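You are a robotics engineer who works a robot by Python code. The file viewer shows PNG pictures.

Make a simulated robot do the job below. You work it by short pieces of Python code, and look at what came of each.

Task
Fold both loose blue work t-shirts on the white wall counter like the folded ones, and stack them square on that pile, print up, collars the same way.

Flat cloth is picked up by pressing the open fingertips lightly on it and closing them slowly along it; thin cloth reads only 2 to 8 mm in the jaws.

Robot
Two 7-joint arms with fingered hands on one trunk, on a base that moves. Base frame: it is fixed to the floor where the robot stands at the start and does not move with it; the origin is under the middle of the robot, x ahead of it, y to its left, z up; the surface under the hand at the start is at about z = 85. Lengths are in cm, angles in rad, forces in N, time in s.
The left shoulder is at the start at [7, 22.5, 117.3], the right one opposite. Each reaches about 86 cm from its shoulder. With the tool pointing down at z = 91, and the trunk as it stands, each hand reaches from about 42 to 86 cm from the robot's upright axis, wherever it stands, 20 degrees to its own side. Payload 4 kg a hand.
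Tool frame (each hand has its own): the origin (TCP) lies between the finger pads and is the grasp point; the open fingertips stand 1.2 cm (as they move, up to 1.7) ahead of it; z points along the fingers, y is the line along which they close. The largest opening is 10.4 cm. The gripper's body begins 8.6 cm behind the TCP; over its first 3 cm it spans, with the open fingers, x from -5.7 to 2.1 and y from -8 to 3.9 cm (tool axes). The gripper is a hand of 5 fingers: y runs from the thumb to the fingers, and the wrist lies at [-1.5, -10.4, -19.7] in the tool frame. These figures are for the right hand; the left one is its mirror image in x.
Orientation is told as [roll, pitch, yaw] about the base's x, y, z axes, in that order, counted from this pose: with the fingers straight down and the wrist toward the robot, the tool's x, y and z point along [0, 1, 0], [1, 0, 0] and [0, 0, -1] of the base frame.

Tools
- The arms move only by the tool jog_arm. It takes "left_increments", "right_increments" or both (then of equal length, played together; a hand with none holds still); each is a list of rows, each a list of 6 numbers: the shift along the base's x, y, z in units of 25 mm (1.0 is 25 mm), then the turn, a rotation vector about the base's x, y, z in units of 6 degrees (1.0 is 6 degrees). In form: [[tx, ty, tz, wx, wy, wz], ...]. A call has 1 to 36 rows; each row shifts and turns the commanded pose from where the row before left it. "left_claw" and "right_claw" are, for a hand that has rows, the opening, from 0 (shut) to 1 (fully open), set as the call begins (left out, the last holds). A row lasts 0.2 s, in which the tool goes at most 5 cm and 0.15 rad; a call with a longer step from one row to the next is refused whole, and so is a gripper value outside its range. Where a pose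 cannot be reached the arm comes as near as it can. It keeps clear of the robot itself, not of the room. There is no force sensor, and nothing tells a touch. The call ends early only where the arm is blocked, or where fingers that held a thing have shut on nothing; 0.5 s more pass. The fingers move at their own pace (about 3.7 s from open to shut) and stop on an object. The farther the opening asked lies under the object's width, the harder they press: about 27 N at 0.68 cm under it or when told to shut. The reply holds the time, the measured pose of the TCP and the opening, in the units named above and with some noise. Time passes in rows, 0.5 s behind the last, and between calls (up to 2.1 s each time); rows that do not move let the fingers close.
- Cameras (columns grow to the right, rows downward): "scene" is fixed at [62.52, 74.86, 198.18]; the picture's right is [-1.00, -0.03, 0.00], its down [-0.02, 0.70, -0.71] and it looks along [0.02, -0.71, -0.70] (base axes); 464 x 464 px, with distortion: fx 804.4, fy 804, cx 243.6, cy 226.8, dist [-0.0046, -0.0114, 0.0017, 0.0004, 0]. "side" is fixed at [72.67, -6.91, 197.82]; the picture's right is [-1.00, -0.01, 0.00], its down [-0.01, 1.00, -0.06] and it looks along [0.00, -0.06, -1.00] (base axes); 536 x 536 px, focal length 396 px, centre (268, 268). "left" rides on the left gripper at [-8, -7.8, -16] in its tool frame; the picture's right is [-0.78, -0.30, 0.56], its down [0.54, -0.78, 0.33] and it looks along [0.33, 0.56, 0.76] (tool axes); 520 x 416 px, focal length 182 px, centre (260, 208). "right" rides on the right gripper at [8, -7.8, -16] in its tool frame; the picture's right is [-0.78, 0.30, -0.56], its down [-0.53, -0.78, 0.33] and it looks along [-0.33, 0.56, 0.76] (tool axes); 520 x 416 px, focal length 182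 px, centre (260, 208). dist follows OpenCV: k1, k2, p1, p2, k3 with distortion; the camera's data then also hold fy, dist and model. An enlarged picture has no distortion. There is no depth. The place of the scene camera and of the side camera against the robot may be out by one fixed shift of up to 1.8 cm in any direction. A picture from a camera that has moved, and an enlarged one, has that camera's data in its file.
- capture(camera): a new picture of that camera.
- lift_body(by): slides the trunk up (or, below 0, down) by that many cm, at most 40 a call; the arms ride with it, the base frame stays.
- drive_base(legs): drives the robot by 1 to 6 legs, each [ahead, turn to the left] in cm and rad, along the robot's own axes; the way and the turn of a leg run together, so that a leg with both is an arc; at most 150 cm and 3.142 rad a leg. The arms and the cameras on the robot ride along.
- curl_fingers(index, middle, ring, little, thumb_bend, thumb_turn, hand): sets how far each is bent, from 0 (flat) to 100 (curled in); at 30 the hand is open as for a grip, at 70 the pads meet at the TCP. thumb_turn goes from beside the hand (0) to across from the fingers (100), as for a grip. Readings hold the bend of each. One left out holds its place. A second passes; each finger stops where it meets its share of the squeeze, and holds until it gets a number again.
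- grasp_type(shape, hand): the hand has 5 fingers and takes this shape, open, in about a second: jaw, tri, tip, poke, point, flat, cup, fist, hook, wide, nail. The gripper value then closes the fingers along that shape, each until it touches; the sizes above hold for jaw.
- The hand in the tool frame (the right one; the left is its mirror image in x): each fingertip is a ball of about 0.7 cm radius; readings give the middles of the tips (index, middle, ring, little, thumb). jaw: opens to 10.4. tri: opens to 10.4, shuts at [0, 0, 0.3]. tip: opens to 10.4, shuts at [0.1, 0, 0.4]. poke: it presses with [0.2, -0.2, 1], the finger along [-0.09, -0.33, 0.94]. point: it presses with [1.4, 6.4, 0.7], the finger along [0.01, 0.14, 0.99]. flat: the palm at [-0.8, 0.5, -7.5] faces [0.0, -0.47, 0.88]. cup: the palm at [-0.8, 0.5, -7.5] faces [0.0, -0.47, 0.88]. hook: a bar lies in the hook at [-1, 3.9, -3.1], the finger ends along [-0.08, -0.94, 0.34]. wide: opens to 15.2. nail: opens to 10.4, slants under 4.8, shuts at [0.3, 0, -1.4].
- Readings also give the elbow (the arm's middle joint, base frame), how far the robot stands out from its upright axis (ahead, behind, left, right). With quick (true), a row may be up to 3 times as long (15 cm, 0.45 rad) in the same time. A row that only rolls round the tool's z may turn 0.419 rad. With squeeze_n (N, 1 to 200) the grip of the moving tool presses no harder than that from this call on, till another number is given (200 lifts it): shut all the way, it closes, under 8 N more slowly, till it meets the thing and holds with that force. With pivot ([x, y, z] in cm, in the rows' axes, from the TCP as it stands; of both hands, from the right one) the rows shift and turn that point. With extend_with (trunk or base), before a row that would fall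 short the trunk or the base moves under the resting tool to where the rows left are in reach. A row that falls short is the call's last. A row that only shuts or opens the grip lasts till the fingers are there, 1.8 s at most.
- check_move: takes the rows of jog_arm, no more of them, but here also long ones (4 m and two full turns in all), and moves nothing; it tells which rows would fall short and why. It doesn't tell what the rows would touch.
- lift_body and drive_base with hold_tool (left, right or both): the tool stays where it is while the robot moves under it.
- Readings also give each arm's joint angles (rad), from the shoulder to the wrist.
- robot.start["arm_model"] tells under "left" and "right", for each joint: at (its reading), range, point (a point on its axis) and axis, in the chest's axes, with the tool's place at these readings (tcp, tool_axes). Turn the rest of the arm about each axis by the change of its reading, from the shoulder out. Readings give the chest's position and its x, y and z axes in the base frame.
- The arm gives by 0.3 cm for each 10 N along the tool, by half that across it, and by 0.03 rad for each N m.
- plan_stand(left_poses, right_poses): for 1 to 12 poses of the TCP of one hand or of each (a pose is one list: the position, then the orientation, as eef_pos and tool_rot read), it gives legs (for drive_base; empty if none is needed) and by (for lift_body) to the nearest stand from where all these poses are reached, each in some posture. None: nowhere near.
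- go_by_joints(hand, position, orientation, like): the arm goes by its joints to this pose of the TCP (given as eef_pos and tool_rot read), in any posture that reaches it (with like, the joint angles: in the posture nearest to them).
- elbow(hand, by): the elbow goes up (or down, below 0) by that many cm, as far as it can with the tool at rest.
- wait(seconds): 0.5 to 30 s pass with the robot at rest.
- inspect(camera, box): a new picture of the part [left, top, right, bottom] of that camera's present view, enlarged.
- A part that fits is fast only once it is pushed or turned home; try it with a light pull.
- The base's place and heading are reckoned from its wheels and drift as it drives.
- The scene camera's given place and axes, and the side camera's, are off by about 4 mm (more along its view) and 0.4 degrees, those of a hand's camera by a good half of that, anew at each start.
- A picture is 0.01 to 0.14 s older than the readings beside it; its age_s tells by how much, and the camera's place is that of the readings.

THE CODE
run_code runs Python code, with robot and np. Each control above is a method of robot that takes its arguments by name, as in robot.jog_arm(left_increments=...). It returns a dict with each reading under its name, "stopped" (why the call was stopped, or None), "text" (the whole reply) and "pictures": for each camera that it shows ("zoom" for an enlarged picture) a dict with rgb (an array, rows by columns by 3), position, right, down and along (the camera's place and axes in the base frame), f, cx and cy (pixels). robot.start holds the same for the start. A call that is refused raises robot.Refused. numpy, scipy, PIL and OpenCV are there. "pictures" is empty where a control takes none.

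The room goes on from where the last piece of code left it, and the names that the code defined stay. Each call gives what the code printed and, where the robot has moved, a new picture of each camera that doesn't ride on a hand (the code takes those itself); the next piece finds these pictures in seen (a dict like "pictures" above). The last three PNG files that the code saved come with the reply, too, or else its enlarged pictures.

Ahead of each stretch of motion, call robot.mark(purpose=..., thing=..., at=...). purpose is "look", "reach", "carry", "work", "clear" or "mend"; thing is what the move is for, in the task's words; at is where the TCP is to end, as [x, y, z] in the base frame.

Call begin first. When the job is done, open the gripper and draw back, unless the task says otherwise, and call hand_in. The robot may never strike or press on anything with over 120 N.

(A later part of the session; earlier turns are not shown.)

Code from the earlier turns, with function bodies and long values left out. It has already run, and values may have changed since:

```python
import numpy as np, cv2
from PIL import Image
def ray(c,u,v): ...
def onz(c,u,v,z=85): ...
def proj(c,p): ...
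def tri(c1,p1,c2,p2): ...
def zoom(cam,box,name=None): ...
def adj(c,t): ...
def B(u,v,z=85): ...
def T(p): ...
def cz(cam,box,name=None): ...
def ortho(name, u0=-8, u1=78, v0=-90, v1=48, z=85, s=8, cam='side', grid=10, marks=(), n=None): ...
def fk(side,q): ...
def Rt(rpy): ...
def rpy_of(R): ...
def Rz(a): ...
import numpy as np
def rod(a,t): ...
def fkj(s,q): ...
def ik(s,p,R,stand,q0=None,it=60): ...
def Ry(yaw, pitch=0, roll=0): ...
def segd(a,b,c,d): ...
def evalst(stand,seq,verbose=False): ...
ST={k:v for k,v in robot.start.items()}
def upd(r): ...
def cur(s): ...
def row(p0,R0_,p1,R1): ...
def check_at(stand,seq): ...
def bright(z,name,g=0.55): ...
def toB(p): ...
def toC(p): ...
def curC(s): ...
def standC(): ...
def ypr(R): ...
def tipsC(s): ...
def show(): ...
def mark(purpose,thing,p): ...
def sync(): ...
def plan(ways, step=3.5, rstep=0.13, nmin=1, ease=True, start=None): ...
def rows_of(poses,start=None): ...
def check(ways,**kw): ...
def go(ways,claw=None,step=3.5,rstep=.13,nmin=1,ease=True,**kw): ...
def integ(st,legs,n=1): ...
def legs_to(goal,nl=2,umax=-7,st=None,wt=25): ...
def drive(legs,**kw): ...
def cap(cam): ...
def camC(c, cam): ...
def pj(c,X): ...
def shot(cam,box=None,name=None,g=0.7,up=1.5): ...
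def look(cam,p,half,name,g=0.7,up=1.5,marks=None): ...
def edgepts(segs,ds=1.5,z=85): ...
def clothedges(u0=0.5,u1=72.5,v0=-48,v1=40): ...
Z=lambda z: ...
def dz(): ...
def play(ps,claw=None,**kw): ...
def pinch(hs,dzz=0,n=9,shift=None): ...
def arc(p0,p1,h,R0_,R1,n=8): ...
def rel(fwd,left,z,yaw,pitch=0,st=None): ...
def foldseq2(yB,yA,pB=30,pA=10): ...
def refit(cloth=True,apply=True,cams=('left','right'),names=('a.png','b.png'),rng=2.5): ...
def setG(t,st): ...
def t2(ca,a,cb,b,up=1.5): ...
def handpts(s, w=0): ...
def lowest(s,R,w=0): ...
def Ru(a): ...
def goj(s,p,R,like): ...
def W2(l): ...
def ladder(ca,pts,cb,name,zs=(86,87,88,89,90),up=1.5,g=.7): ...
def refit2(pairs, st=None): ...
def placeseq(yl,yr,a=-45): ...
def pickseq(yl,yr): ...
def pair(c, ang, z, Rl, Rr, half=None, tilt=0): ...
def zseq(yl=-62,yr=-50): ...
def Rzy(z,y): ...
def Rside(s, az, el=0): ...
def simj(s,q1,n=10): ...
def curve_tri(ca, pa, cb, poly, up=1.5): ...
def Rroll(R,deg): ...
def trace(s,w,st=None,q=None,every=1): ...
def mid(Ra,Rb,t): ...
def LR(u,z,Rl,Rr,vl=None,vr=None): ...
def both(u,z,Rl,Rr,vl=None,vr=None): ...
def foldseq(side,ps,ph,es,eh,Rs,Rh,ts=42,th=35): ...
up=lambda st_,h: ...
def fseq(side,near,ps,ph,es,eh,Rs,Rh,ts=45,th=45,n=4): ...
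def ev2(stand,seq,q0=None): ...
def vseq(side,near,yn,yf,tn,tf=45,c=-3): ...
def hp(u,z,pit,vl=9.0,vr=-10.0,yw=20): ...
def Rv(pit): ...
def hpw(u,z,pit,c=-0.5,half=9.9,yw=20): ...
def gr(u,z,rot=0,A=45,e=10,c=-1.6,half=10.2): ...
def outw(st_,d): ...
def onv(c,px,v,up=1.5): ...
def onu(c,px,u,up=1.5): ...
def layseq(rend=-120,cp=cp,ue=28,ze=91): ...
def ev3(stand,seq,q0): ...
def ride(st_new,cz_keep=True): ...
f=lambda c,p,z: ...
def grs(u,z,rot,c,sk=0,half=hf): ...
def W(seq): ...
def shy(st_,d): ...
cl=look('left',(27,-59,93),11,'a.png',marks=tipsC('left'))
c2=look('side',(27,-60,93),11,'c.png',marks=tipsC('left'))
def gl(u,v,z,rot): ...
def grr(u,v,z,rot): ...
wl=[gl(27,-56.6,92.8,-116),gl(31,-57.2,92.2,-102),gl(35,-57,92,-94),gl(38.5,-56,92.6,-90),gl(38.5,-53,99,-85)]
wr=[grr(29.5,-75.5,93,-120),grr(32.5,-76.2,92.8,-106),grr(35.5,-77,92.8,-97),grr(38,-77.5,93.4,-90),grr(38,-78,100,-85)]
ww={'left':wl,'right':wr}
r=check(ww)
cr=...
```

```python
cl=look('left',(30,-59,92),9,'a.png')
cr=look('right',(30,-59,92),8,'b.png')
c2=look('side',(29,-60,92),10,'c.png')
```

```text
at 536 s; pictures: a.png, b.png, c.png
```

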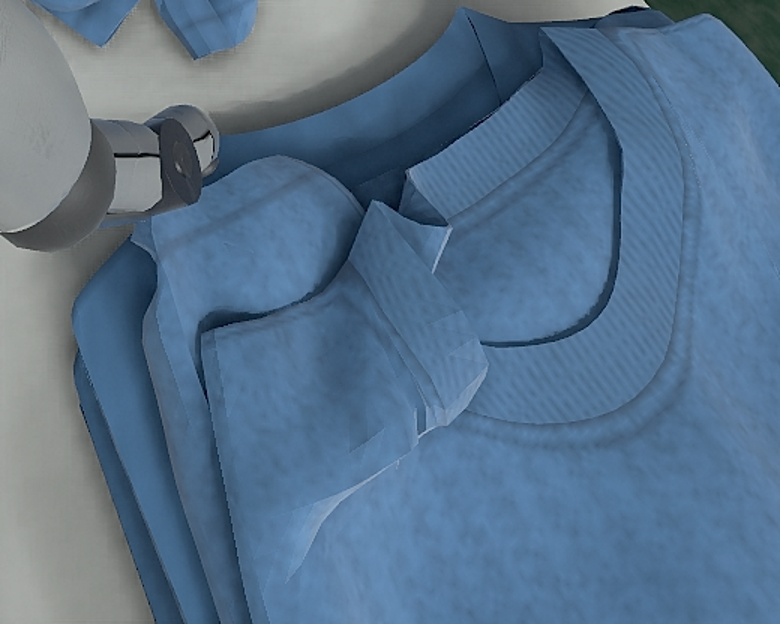

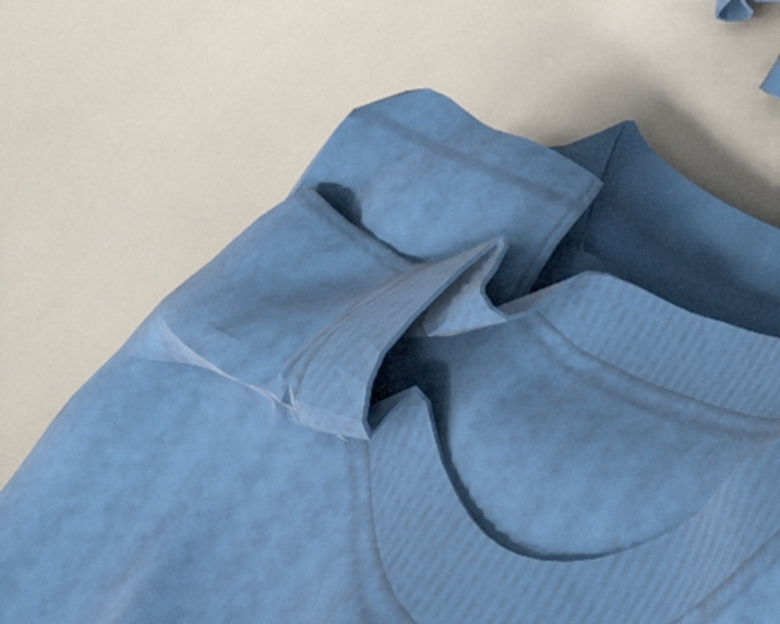

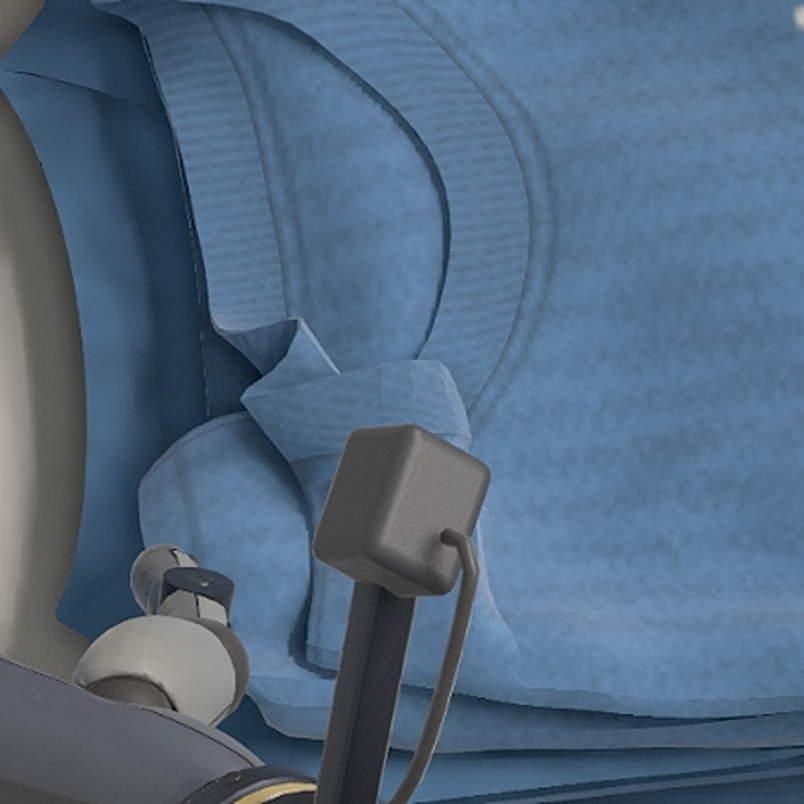

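```python
print('neck',t2(cl,(377,201),c2,(243,397)),t2(cr,(503,238),c2,(243,397)),t2(cl,(377,201),cr,(503,238)))
print('pleat',t2(cl,(487,365),c2,(445,365)),t2(cl,(487,365),cr,(368,438)))
print('shoulder',t2(cl,(203,333),cr,(312,188)),t2(cr,(312,188),c2,(308,660)))
print('neck seam',t2(cl,(350,262),c2,(293,462)),t2(cl,(350,262),cr,(420,264)))
print('sleeve',t2(cl,(362,212),cr,(560,262)),t2(cl,(280,156),cr,(600,182)),t2(cr,(425,89),c2,(225,640)))
print('front collar',t2(cl,(560,423),cr,(420,600)),t2(cl,(590,325),c2,(447,230)))
print('R neck',t2(cl,(542,28),c2,(95,2)),'pile neck',t2(cr,(630,121),c2,(55,618)))
```

```text
neck (array([ 32.8, -61.8,  89.5]), np.float64(0.01)) (array([ 32.8, -60.6,  92.1]), np.float64(0.27)) (array([ 32.7, -60.4,  91.9]), np.float64(0.05))
pleat (array([ 27.7, -61.3,  91.3]), np.float64(0.1)) (array([ 27.7, -60.9,  92. ]), np.float64(0.25))
shoulder (array([ 31.7, -53.6,  91.9]), np.float64(0.1)) (array([ 31.8, -53.8,  92. ]), np.float64(0.32))
neck seam (array([ 31.5, -61.4,  86.2]), np.float64(0.08)) (array([ 31.5, -58.6,  91.9]), np.float64(0.35))
sleeve (array([ 32.8, -60.8,  90. ]), np.float64(0.18)) (array([ 35.4, -59.5,  89.1]), np.float64(0.13)) (array([ 34.6, -54.6,  92. ]), np.float64(1.29))
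front collar (array([ 25.2, -63.3,  89.9]), np.float64(0.17)) (array([ 27.5, -64. ,  92.8]), np.float64(0.1))
R neck (array([ 35.7, -72.3,  89.8]), np.float64(0.12)) pile neck (array([ 37.9, -57.4,  87.3]), np.float64(0.45))
at 536 s; pictures: none, as the robot has not moved
```

```python
tt=np.array(ST['left_fingertips'])[4]
def thumb(u,v,z,rot=-85):
    R=Rv(rot)@Ry(-45,80);return (np.array([u,v,z])-R@tt,R)
wl=[thumb(31,-58.2,95),thumb(30.7,-58.7,92.6),thumb(30.7,-58.7,91.2)]
r=check({'left':wl});print(r)
mark('work','smooth the shoulder of t-shirt 1',thumb(33.2,-55.3,91.1)[0])
go({'left':wl},step=1.6)
go({'left':[thumb(33.2,-55.3,91.1)]},step=.8)
cr=look('right',(30,-59,92),9,'b.png')
cl=look('left',(30,-59,92),9,'a.png')
show()
```

```text
every row is in reach
t 539.9 stopped None stand [-26.3  -35.94  -1.25 111.93]
  left [ 36.28 -55.51  91.15] [ -6.93  -2.18 -45.09] w 4.56 q [1.714, 0.07, -2.047, 1.265, 1.206, -0.309, 1.838]
  right [ 38.08 -77.89  99.94] [ 7.28 -2.29 44.98] w 4.52 q [1.525, 0.944, -1.398, 0.742, 2.328, -1.265, -0.182]
at 540 s; pictures: scene, side, b.png, a.png
```

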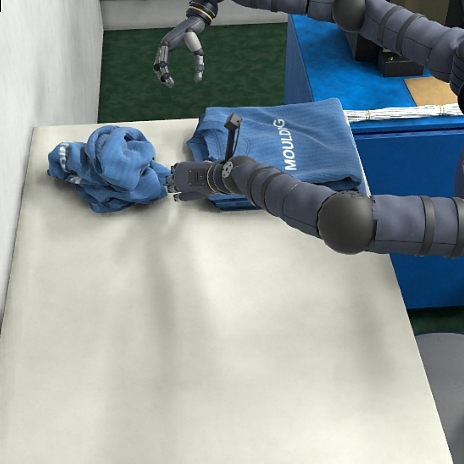

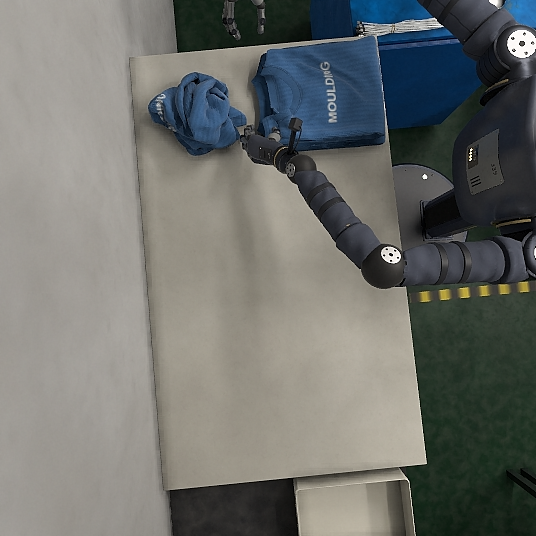

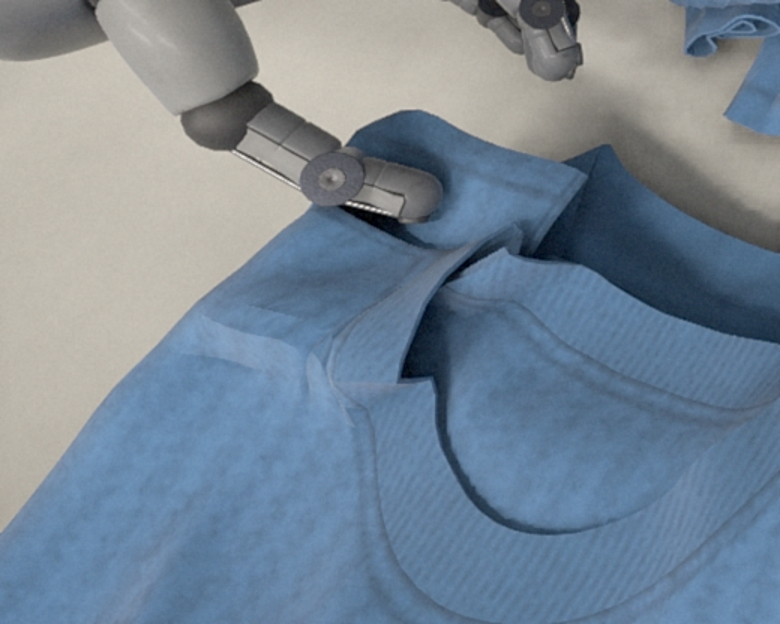

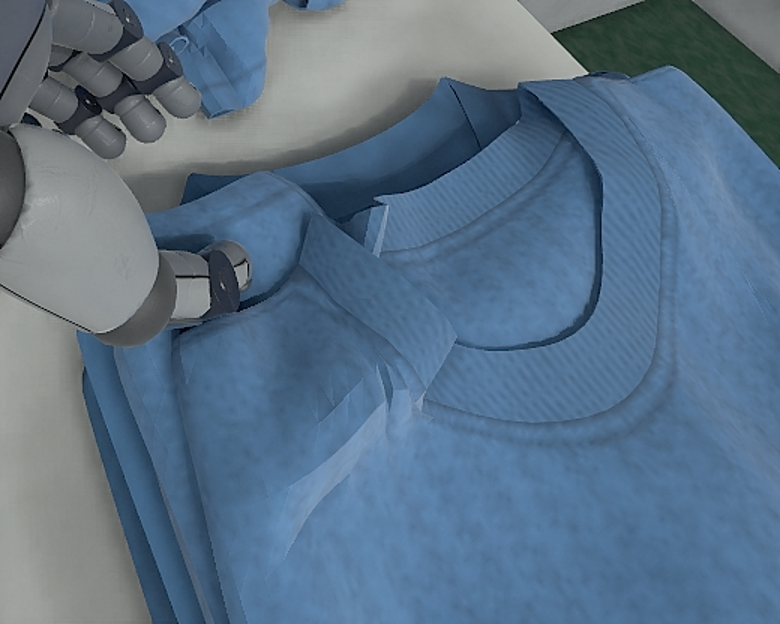

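```python
print('neck',t2(cl,(316,213),cr,(519,227)),'seam',t2(cl,(301,265),cr,(440,258)),'pleat',t2(cl,(456,340),cr,(403,378)))
wl=[thumb(32.6,-56,93.2),thumb(30.6,-58.6,92.8),thumb(30.2,-58.9,90.3)]
go({'left':wl},step=1.4)
go({'left':[thumb(32.4,-56.4,90.2)]},step=.7)
cr=look('right',(30,-59,92),9,'b.png')
cl=look('left',(30,-59,92),9,'a.png')
show()
```

```text
neck (array([ 33.7, -59.3,  90.5]), np.float64(0.11)) seam (array([ 32.1, -57.8,  90.8]), np.float64(0.51)) pleat (array([ 28.7, -60.5,  91.9]), np.float64(0.17))
t 544.0 stopped None stand [-26.3  -35.94  -1.25 112.02]
  left [ 35.49 -56.57  90.32] [ -6.93  -2.18 -45.09] w 4.58 q [1.686, 0.051, -2.03, 1.267, 1.117, -0.33, 1.909]
  right [ 38.04 -77.86  99.98] [ 7.28 -2.29 44.98] w 4.52 q [1.524, 0.948, -1.398, 0.747, 2.328, -1.264, -0.18]
at 545 s; pictures: scene, side, b.png, a.png
```

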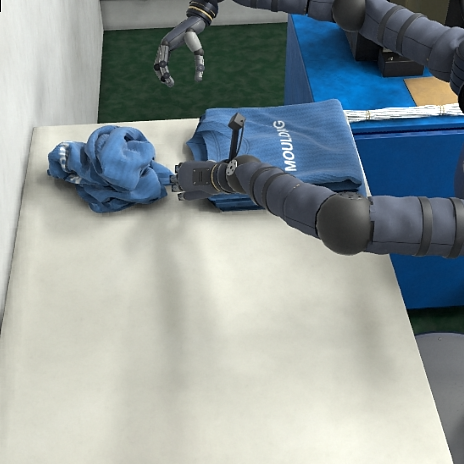

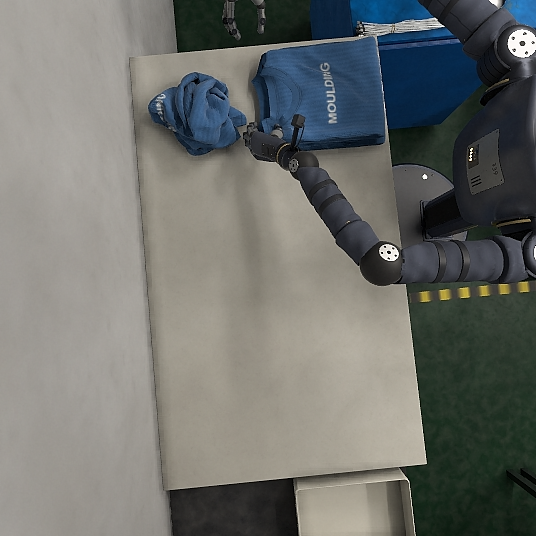

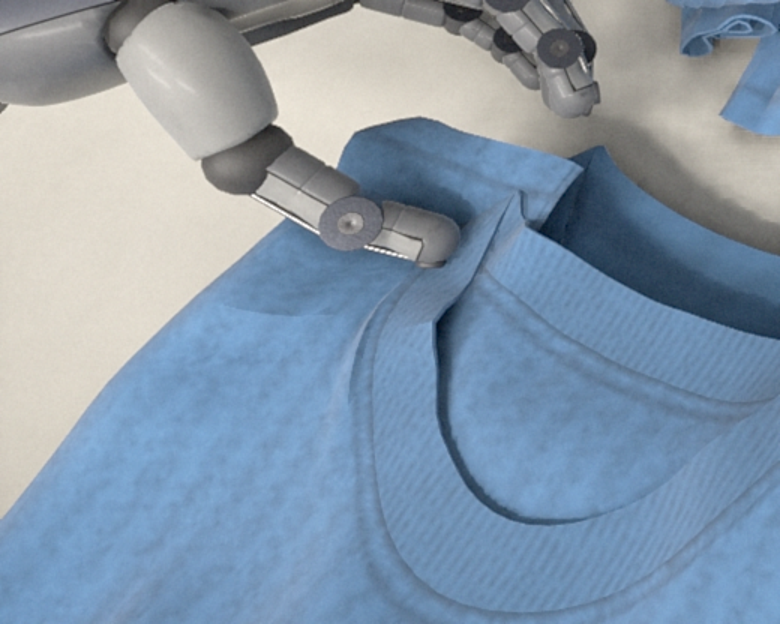

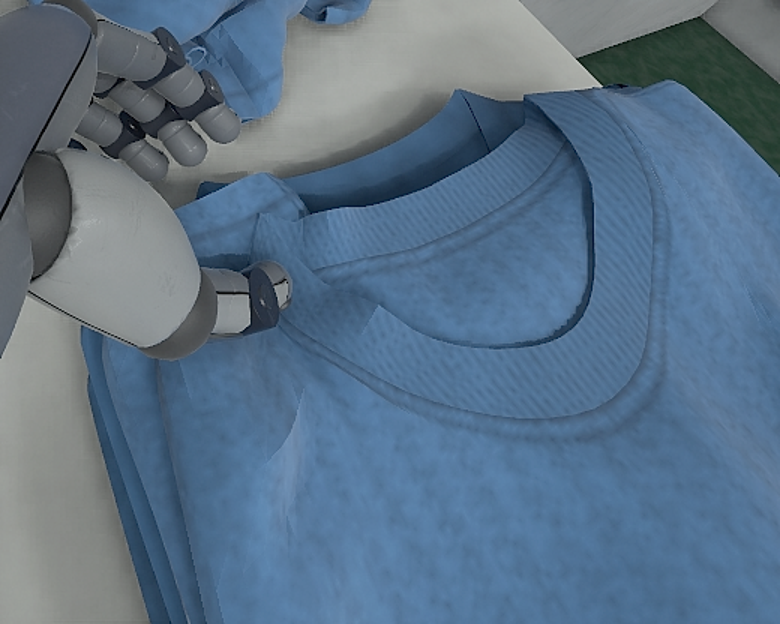

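```python
go({'left':[thumb(33.1,-55.7,90.2)]},step=.7)
mark('clear','t-shirt 1 on the pile',thumb(35,-52,99)[0])
go({'left':[thumb(33.3,-55.5,92.5),thumb(35,-51,99)]},step=2)
cl=look('left',(50,-63,89),17,'a.png')
cr=look('right',(50,-63,89),15,'b.png')
ortho('c.png',-4,74,-88,-40,z=89,s=11,grid=5)
show()
```

```text
t 547.4 stopped None stand [-26.31 -35.94  -1.25 111.95]
  left [ 38.03 -51.2   99.08] [ -7.04  -2.12 -44.98] w 4.56 q [1.796, 0.209, -1.915, 1.314, 1.548, -0.431, 1.447]
  right [ 38.06 -77.88  99.95] [ 7.28 -2.29 44.98] w 4.52 q [1.524, 0.946, -1.398, 0.744, 2.328, -1.265, -0.182]
at 547 s; pictures: scene, side, a.png, b.png, c.png
```

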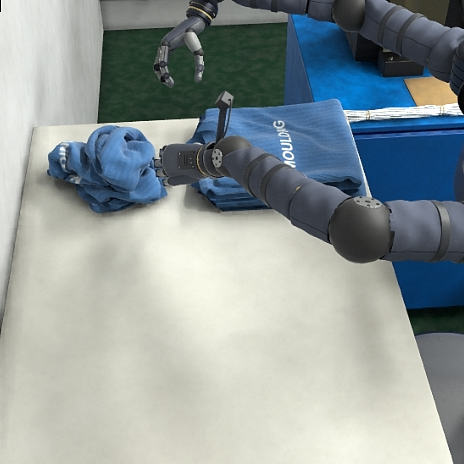

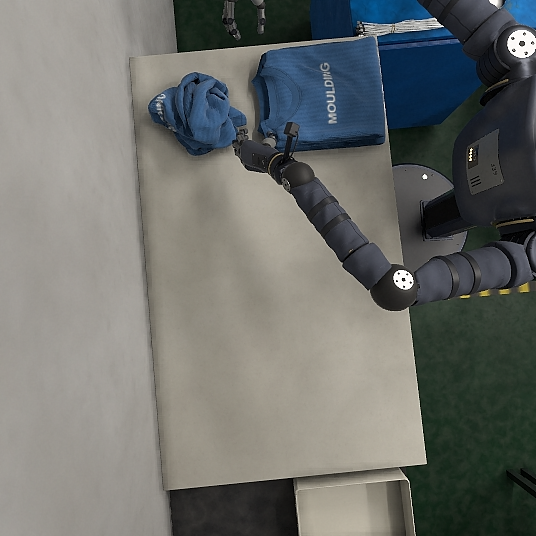

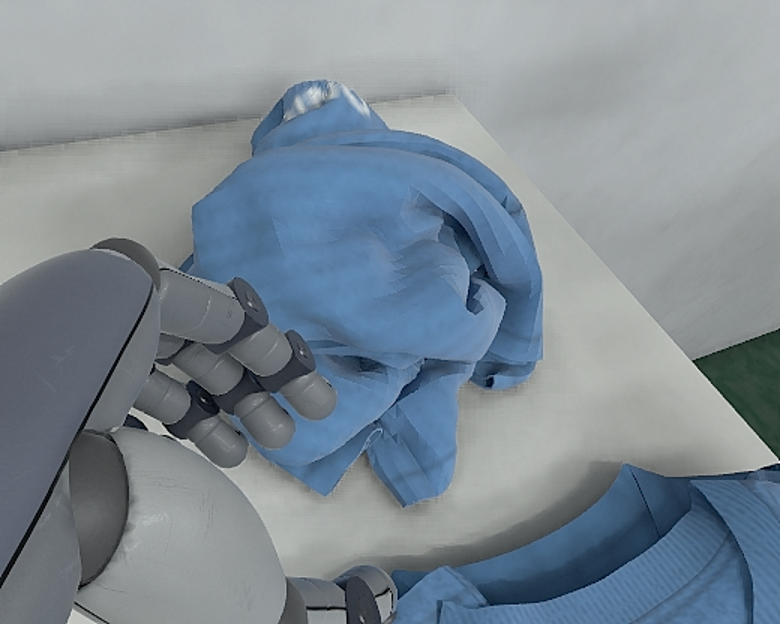

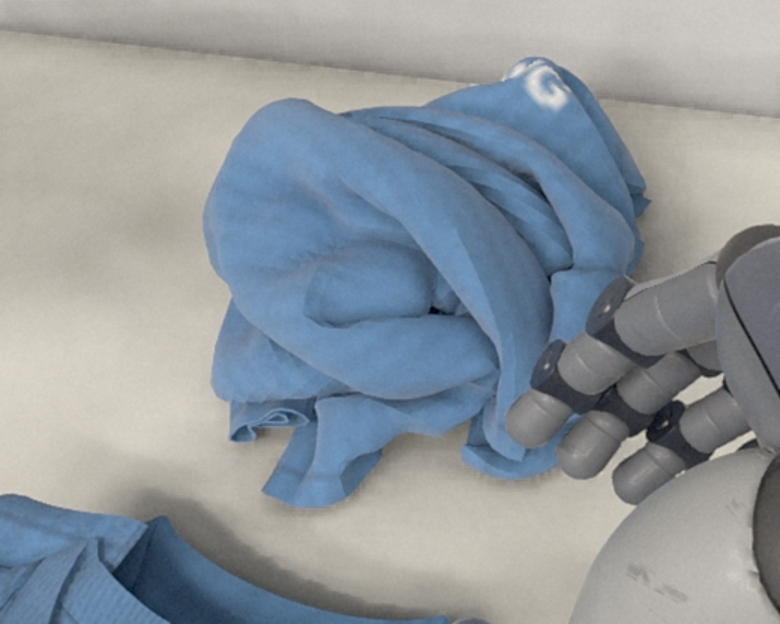

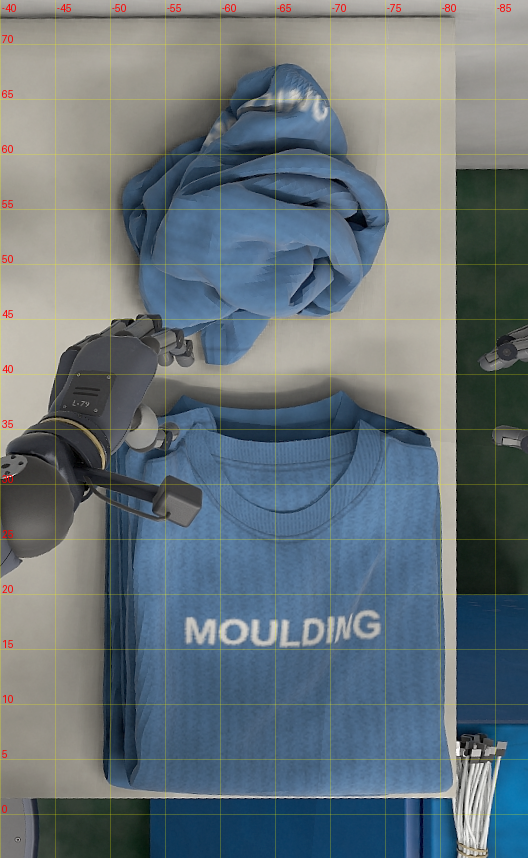

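```python
cl=look('left',(44,-60,87),6.5,'a.png')
cr=look('right',(45,-62,87),8,'b.png')
cs=look('scene',(55,-63,89),16,'c.png')
```

```text
at 547 s; pictures: a.png, b.png, c.png
```

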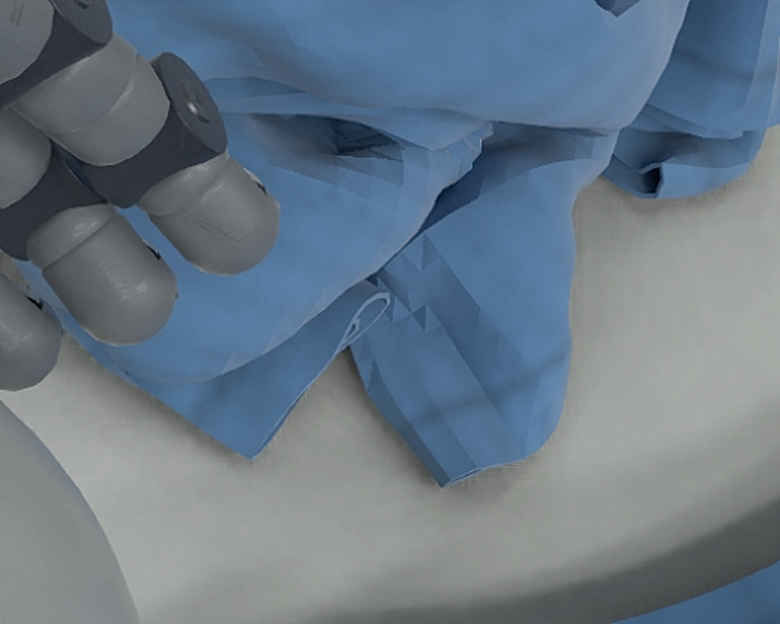

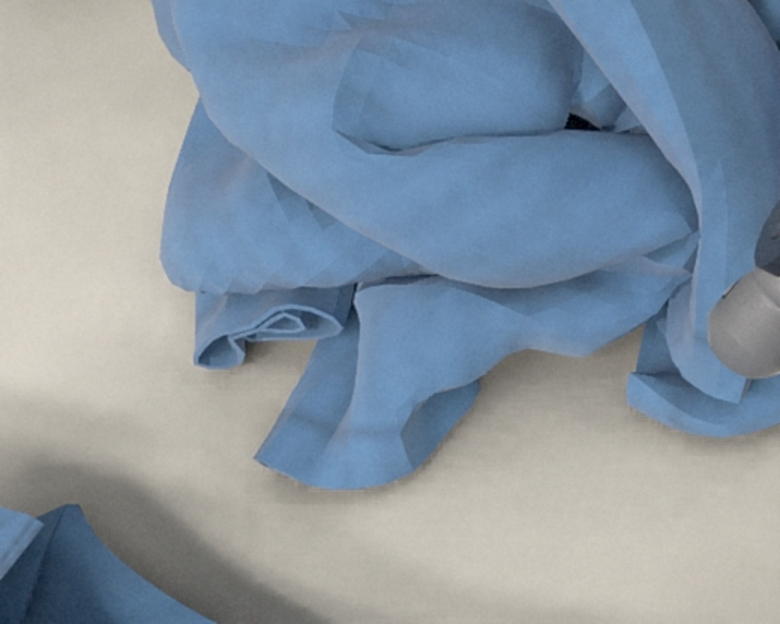

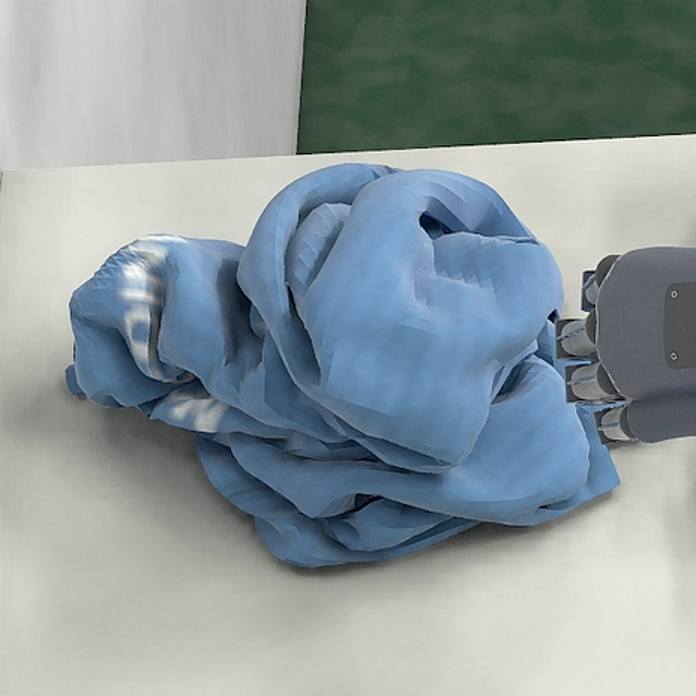

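```python
def enh(c,name,up=1.5,clip=3):
    lab=cv2.cvtColor(c['rgb'],cv2.COLOR_RGB2LAB);lab[...,0]=cv2.createCLAHE(clip,(4,4)).apply(lab[...,0])
    im=Image.fromarray(cv2.cvtColor(lab,cv2.COLOR_LAB2RGB));im.resize((int(im.width*up),int(im.height*up)),Image.BICUBIC).save(name)
c2=look('side',(55,-64,89),16,'a.png');enh(c2,'a.png')
cr2=look('right',(55,-68,89),11,'b.png');enh(cr2,'b.png')
cs2=look('scene',(54,-56,87),12,'c.png');enh(cs2,'c.png')
print('A',t2(cl,(252,458),cr,(197,362)),'A2',t2(cl,(388,297),cr,(341,326)))
print('B',t2(cl,(443,487),cr,(255,458)),'B2',t2(cl,(545,445),cr,(410,472)),'Bridge',t2(cl,(490,467),cr,(318,488)))
```

```text
A (array([ 42.6, -56.2,  85.5]), np.float64(0.01)) A2 (array([ 44.6, -60.3,  86.5]), np.float64(0.15))
B (array([ 40.7, -59.7,  85.6]), np.float64(0.04)) B2 (array([ 41.7, -63.1,  84.3]), np.float64(1.0)) Bridge (array([ 40.9, -61.3,  84.8]), np.float64(0.15))
at 547 s; pictures: a.png, b.png, c.png
```

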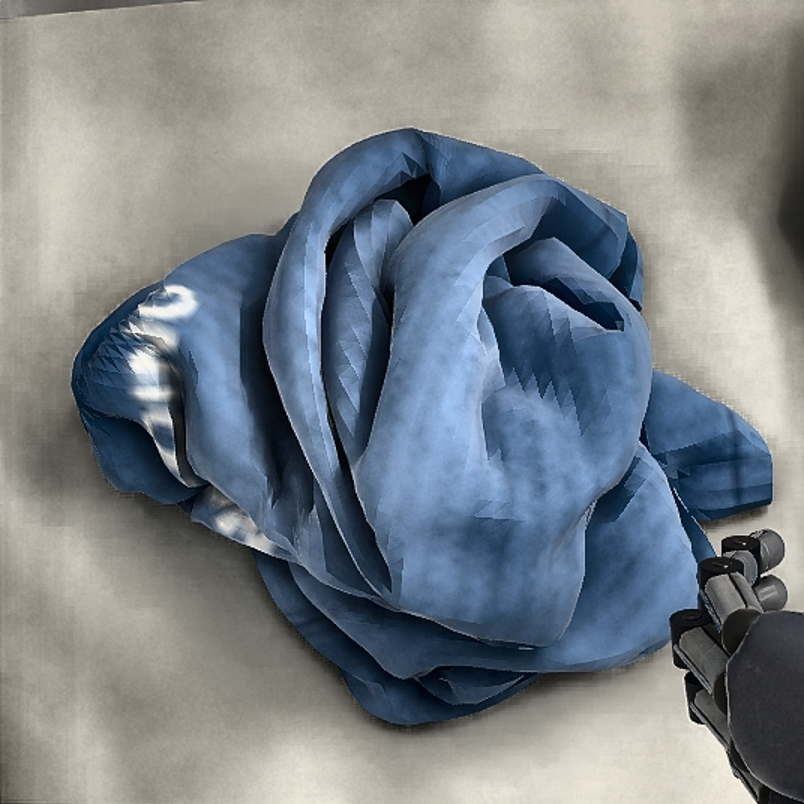

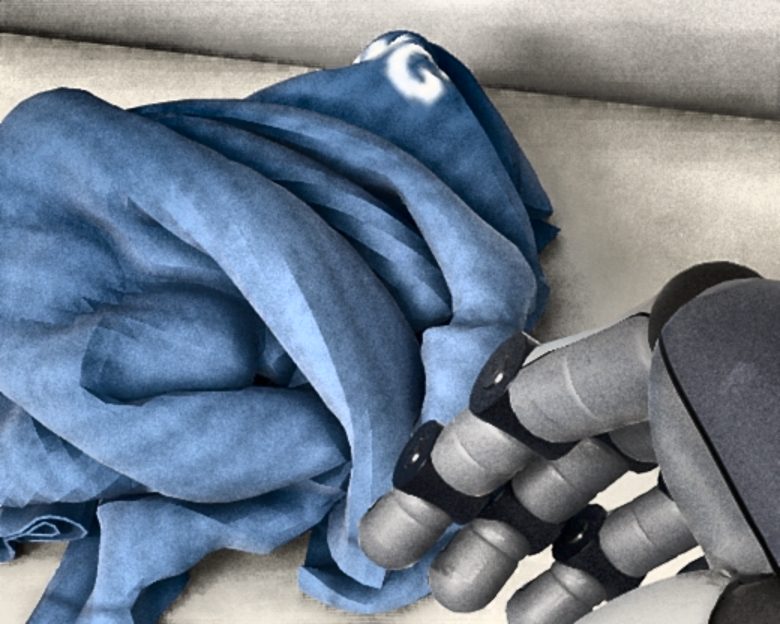

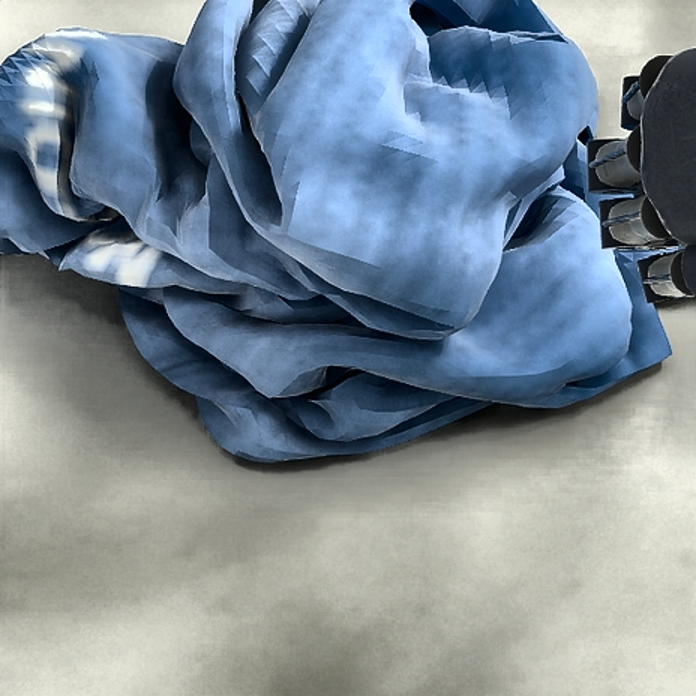

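```python
clC=look('left',(47,-71,87),5,'a.png');enh(clC,'a.png',clip=2)
crC=look('right',(47,-70,87),4.5,'b.png');enh(crC,'b.png',clip=2)
c2C=look('side',(49,-72,88),8,'c.png');enh(c2C,'c.png',clip=2)
```

```text
at 547 s; pictures: a.png, b.png, c.png
```

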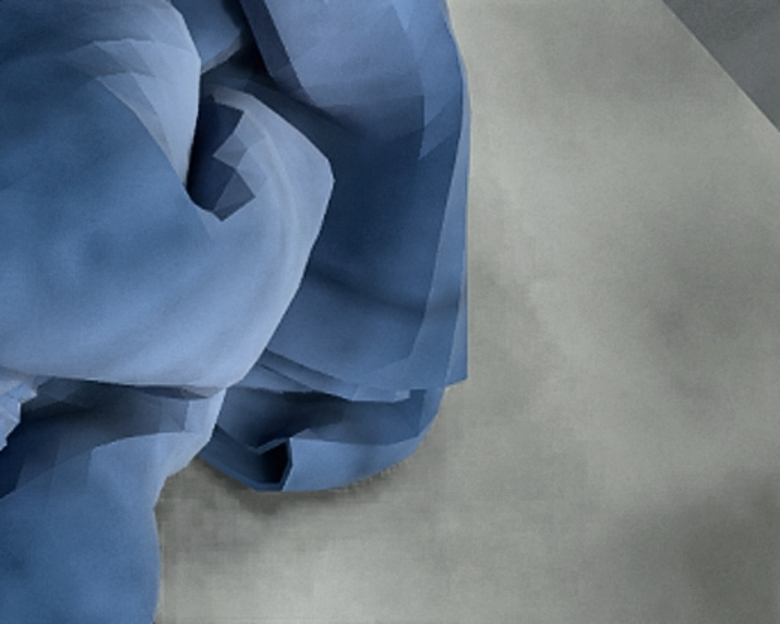

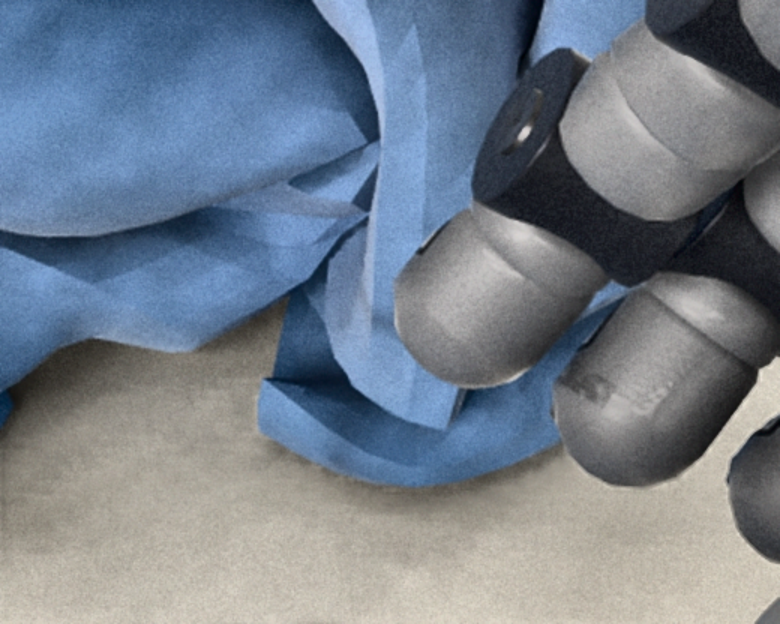

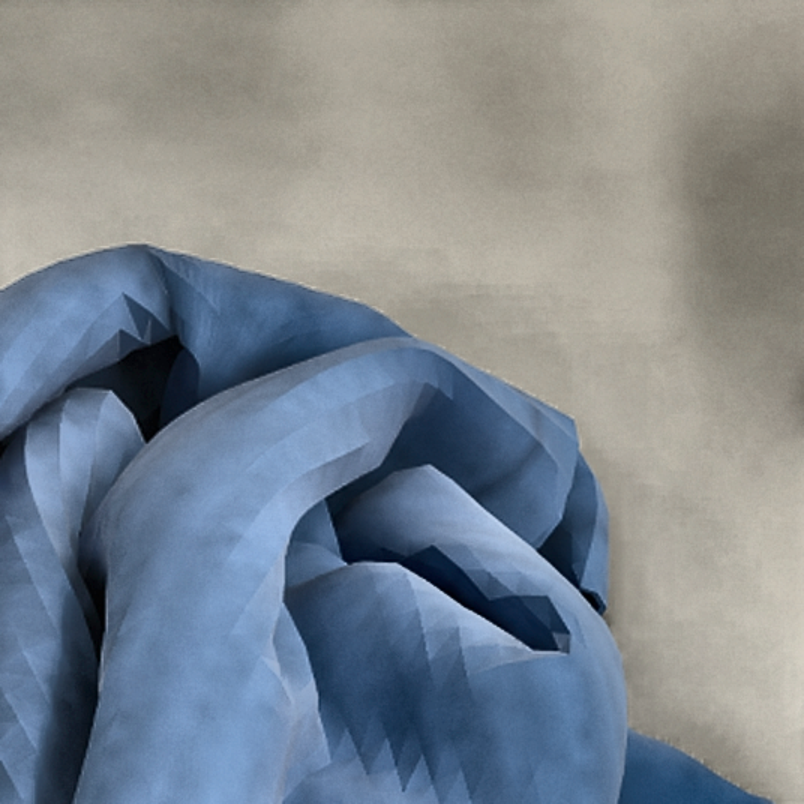

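```python
print('U',t2(clC,(467,380),c2C,(572,420)),t2(crC,(448,428),c2C,(572,420)),t2(clC,(467,380),crC,(448,428)))
print('U edge left',t2(clC,(262,355),c2C,(540,550)),t2(crC,(330,260),c2C,(540,550)))
print('U edge mid',t2(clC,(390,398),crC,(350,380)))
print('L',t2(clC,(288,440),c2C,(597,598)),t2(crC,(262,382),c2C,(597,598)),t2(clC,(288,440),crC,(262,382)))
print('ridge up',t2(clC,(425,130),c2C,(420,345)),t2(clC,(310,105),c2C,(380,468)))
# wider views of the right side
crW=look('right',(50,-71,88),8,'a.png');enh(crW,'a.png',clip=2)
csW=look('scene',(50,-70,90),9,'b.png');enh(csW,'b.png',clip=2)
```

```text
U (array([ 45.9, -72.3,  86.2]), np.float64(0.28)) (array([ 45.6, -71.8,  87.3]), np.float64(0.32)) (array([ 45.7, -71.5,  86.9]), np.float64(0.01))
U edge left (array([ 46.9, -68.9,  87.1]), np.float64(1.01)) (array([ 46.9, -69.1,  87.9]), np.float64(0.57))
U edge mid (array([ 45.8, -69.9,  87.1]), np.float64(0.16))
L (array([ 45.7, -68.4,  86.5]), np.float64(0.31)) (array([ 45.6, -68.5,  86.7]), np.float64(0.03)) (array([ 45.8, -68.3,  86.4]), np.float64(0.09))
ridge up (array([ 48.7, -72.1,  89.4]), np.float64(0.84)) (array([ 49.5, -69.7,  89.9]), np.float64(0.24))
at 547 s; pictures: a.png, b.png
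```

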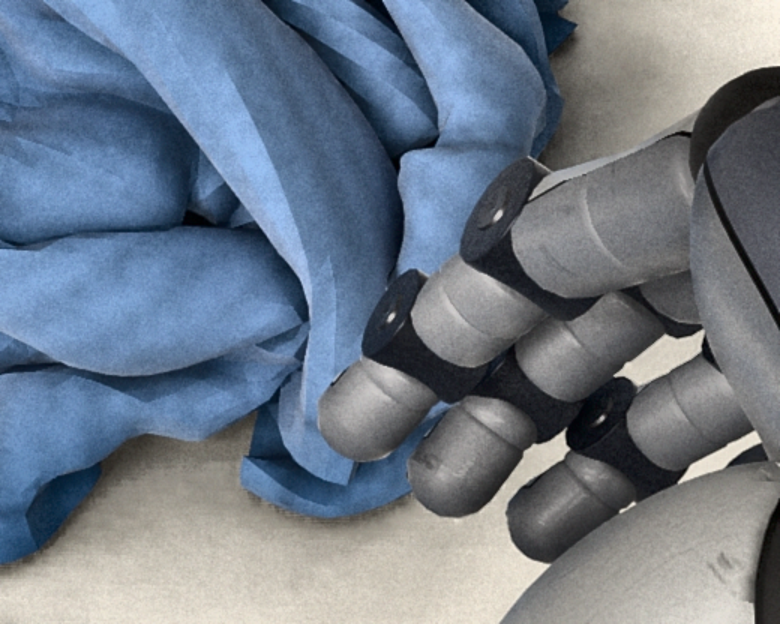

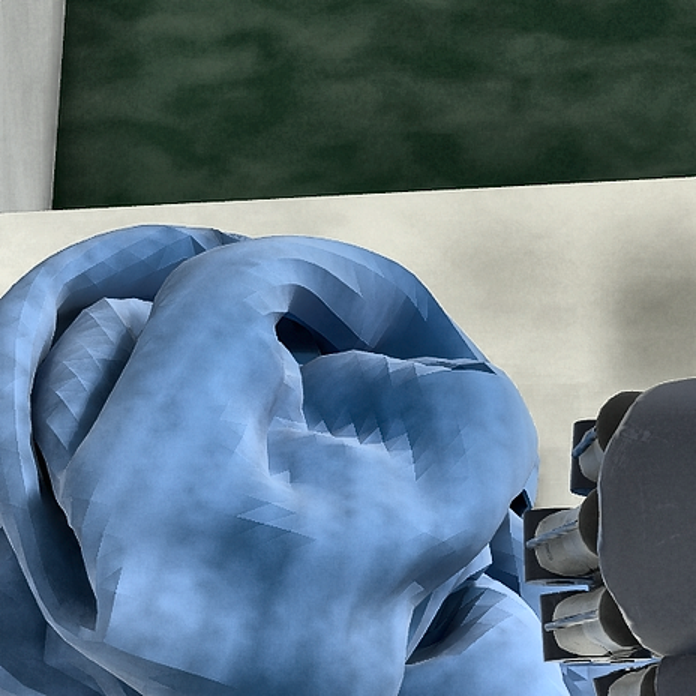

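```python
Rg=Rv(30)@Ry(78)
pg=np.array([46.6,-71.4,87.7])
ww={'right':[(pg-6*Rg[:,2],Rg)]}
r=check({'right':ww['right']+[(pg,Rg)]});print(r);trace('right',{'right':ww['right']+[(pg,Rg)]},every=3)
if 'every' in r:
    mark('reach','hem of t-shirt 2',pg)
    go(ww,claw={'right':3.8},step=2.5)
    mk=pg+np.array(ST['right_fingertips'])@Rg.T
    crC=look('right',(47,-71,87),7,'a.png',marks=mk)
    clC=look('left',(47,-71,88),7,'b.png',marks=mk)
    show();print(mk)
```

```text
every row is in reach
[ 38.  -77.5 100. ] 0.0 [ 1.53  0.95 -1.39  0.76  2.32 -1.26 -0.23] elb [  0.3 -84.8 111.4] wr [ 30.1 -93.5 113.5]
[ 38.4 -75.1  99.5] 0.0 [ 1.52  0.96 -1.37  0.89  2.25 -1.19 -0.51] elb [  0.3 -84.9 111.4] wr [ 30.8 -89.9 114.4]
[ 39.4 -73.2  98.4] 0.0 [ 1.51  0.94 -1.35  0.97  2.19 -1.14 -0.81] elb [  0.6 -84.6 111. ] wr [ 31.4 -86.7 114.4]
[ 40.9 -72.   96.4] 0.0 [ 1.47  0.92 -1.33  1.02  2.13 -1.08 -1.14] elb [  1.2 -84.1 110.2] wr [ 32.1 -84.  113.1]
[ 43.  -71.4  93.7] 0.0 [ 1.41  0.88 -1.3   1.02  2.09 -1.03 -1.51] elb [  1.9 -83.3 108.8] wr [ 32.9 -82.2 110.6]
[ 46.6 -71.4  87.7] 0.0 [ 1.32  0.72 -1.27  0.74  2.12 -1.02 -1.8 ] elb [  5.2 -79.4 106.2] wr [ 36.1 -81.9 104.4]
t 551.6 stopped None stand [-26.31 -35.94  -1.25 111.95]
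  left [ 38.09 -51.22  99.06] [ -7.04  -2.18 -45.03] w 4.56 q [1.81, 0.204, -1.937, 1.311, 1.569, -0.415, 1.443]
  right [ 43.54 -71.43  92.83] [ 79.48   6.02 -29.39] w 3.72 q [1.396, 0.873, -1.316, 1.025, 2.093, -1.0, -1.62]
[[ 46.89 -68.78  87.36]
 [ 48.26 -69.1   88.16]
 [ 49.51 -69.35  89.25]
 [ 50.08 -69.51  91.06]
 [ 46.33 -73.94  87.14]]
at 552 s; pictures: scene, side, a.png, b.png
```

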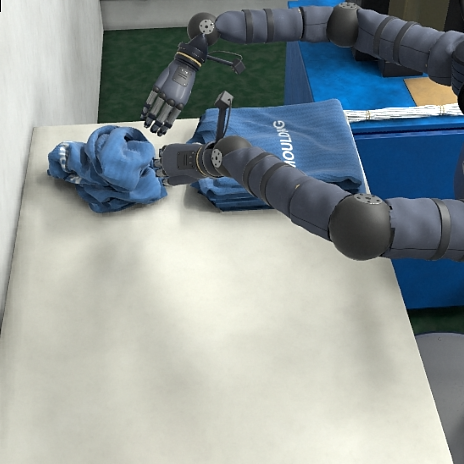

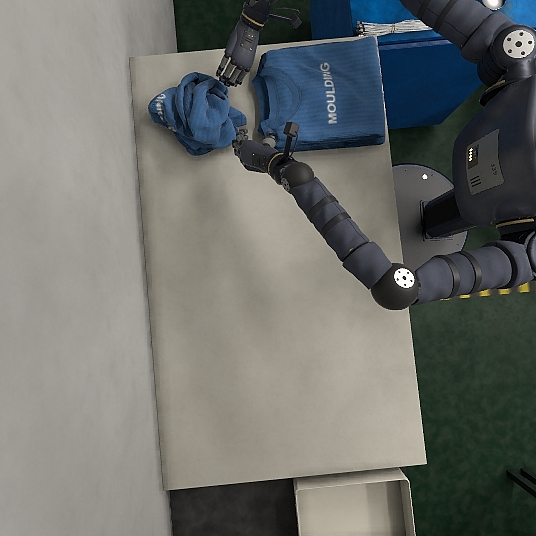

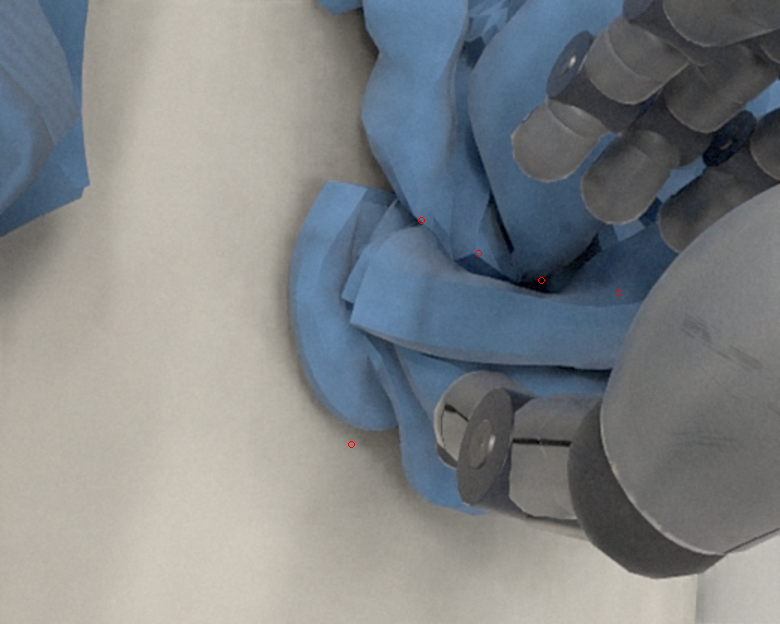

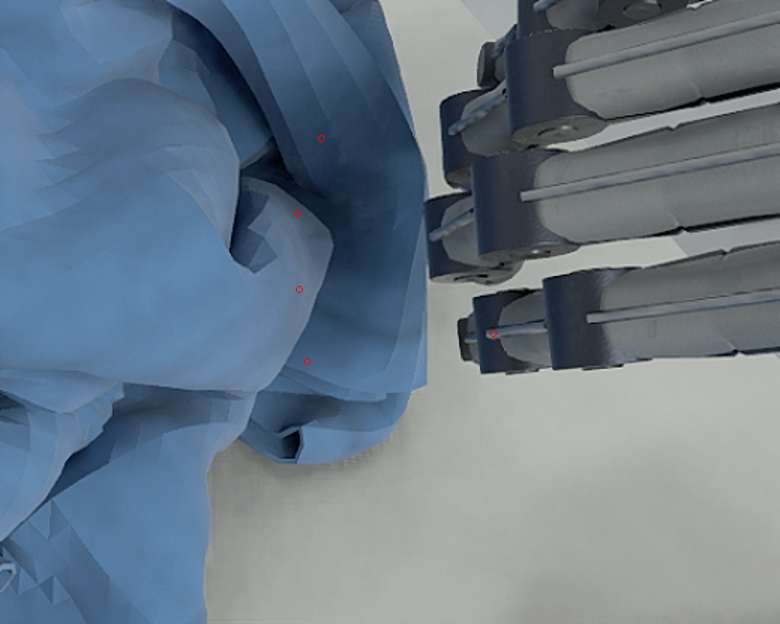

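```python
crC=look('right',(46.5,-71,87),3.8,'a.png');enh(crC,'a.png',clip=2.5)
```

```text
at 552 s; pictures: a.png
```

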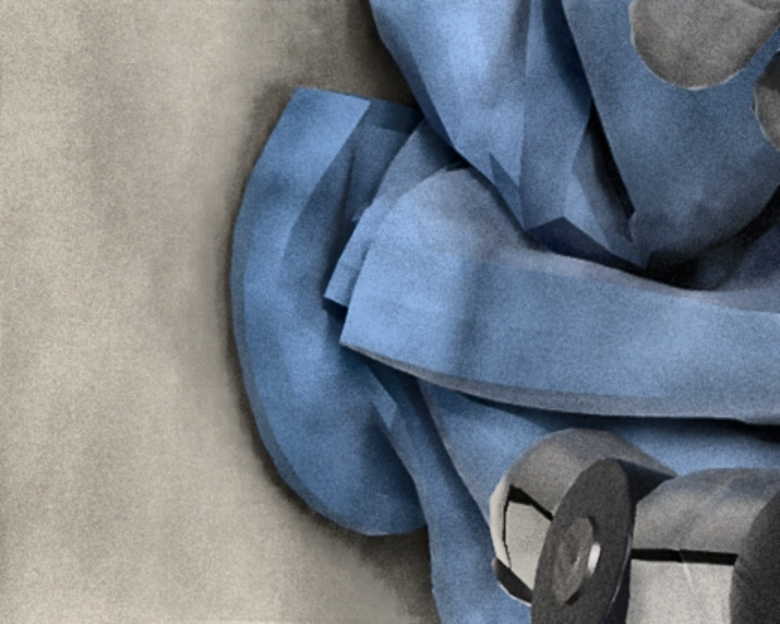

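```python
pg=np.array([46.3,-71.8,87.6])
go({'right':[(pg-2.5*Rg[:,2],Rg),(pg,Rg)]},step=1.5)
pinch(['right'],n=8,shift={'right':(0,0.2,0)})
show()
mark('carry','t-shirt 2 to the free part of the counter',(40,-30,135))
go({'right':[(pg+[-0.5,0,4],Rg),(pg+[1,0.5,11],Rg)]},step=2)
crC=look('right',(47,-71,94),10,'a.png')
clC=look('left',(47,-69,94),12,'b.png')
show()
```

```text
t 556.8 stopped None stand [-26.31 -35.94  -1.25 111.95]
  left [ 38.08 -51.22  99.06] [ -7.04  -2.18 -45.03] w 4.56 q [1.81, 0.204, -1.937, 1.311, 1.569, -0.415, 1.443]
  right [ 46.26 -71.61  87.49] [ 79.59   6.02 -29.39] w 0.0 q [1.316, 0.731, -1.264, 0.775, 2.115, -1.011, -1.791]
t 558.6 stopped None stand [-26.31 -35.94  -1.25 112.02]
  left [ 38.09 -51.22  99.05] [ -7.04  -2.18 -45.03] w 4.56 q [1.808, 0.204, -1.939, 1.311, 1.569, -0.414, 1.445]
  right [ 47.3  -71.28  98.51] [ 79.48   6.02 -29.28] w 0.0 q [1.522, 0.702, -1.281, 0.731, 2.063, -1.155, -1.66]
at 559 s; pictures: scene, side, a.png, b.png
```

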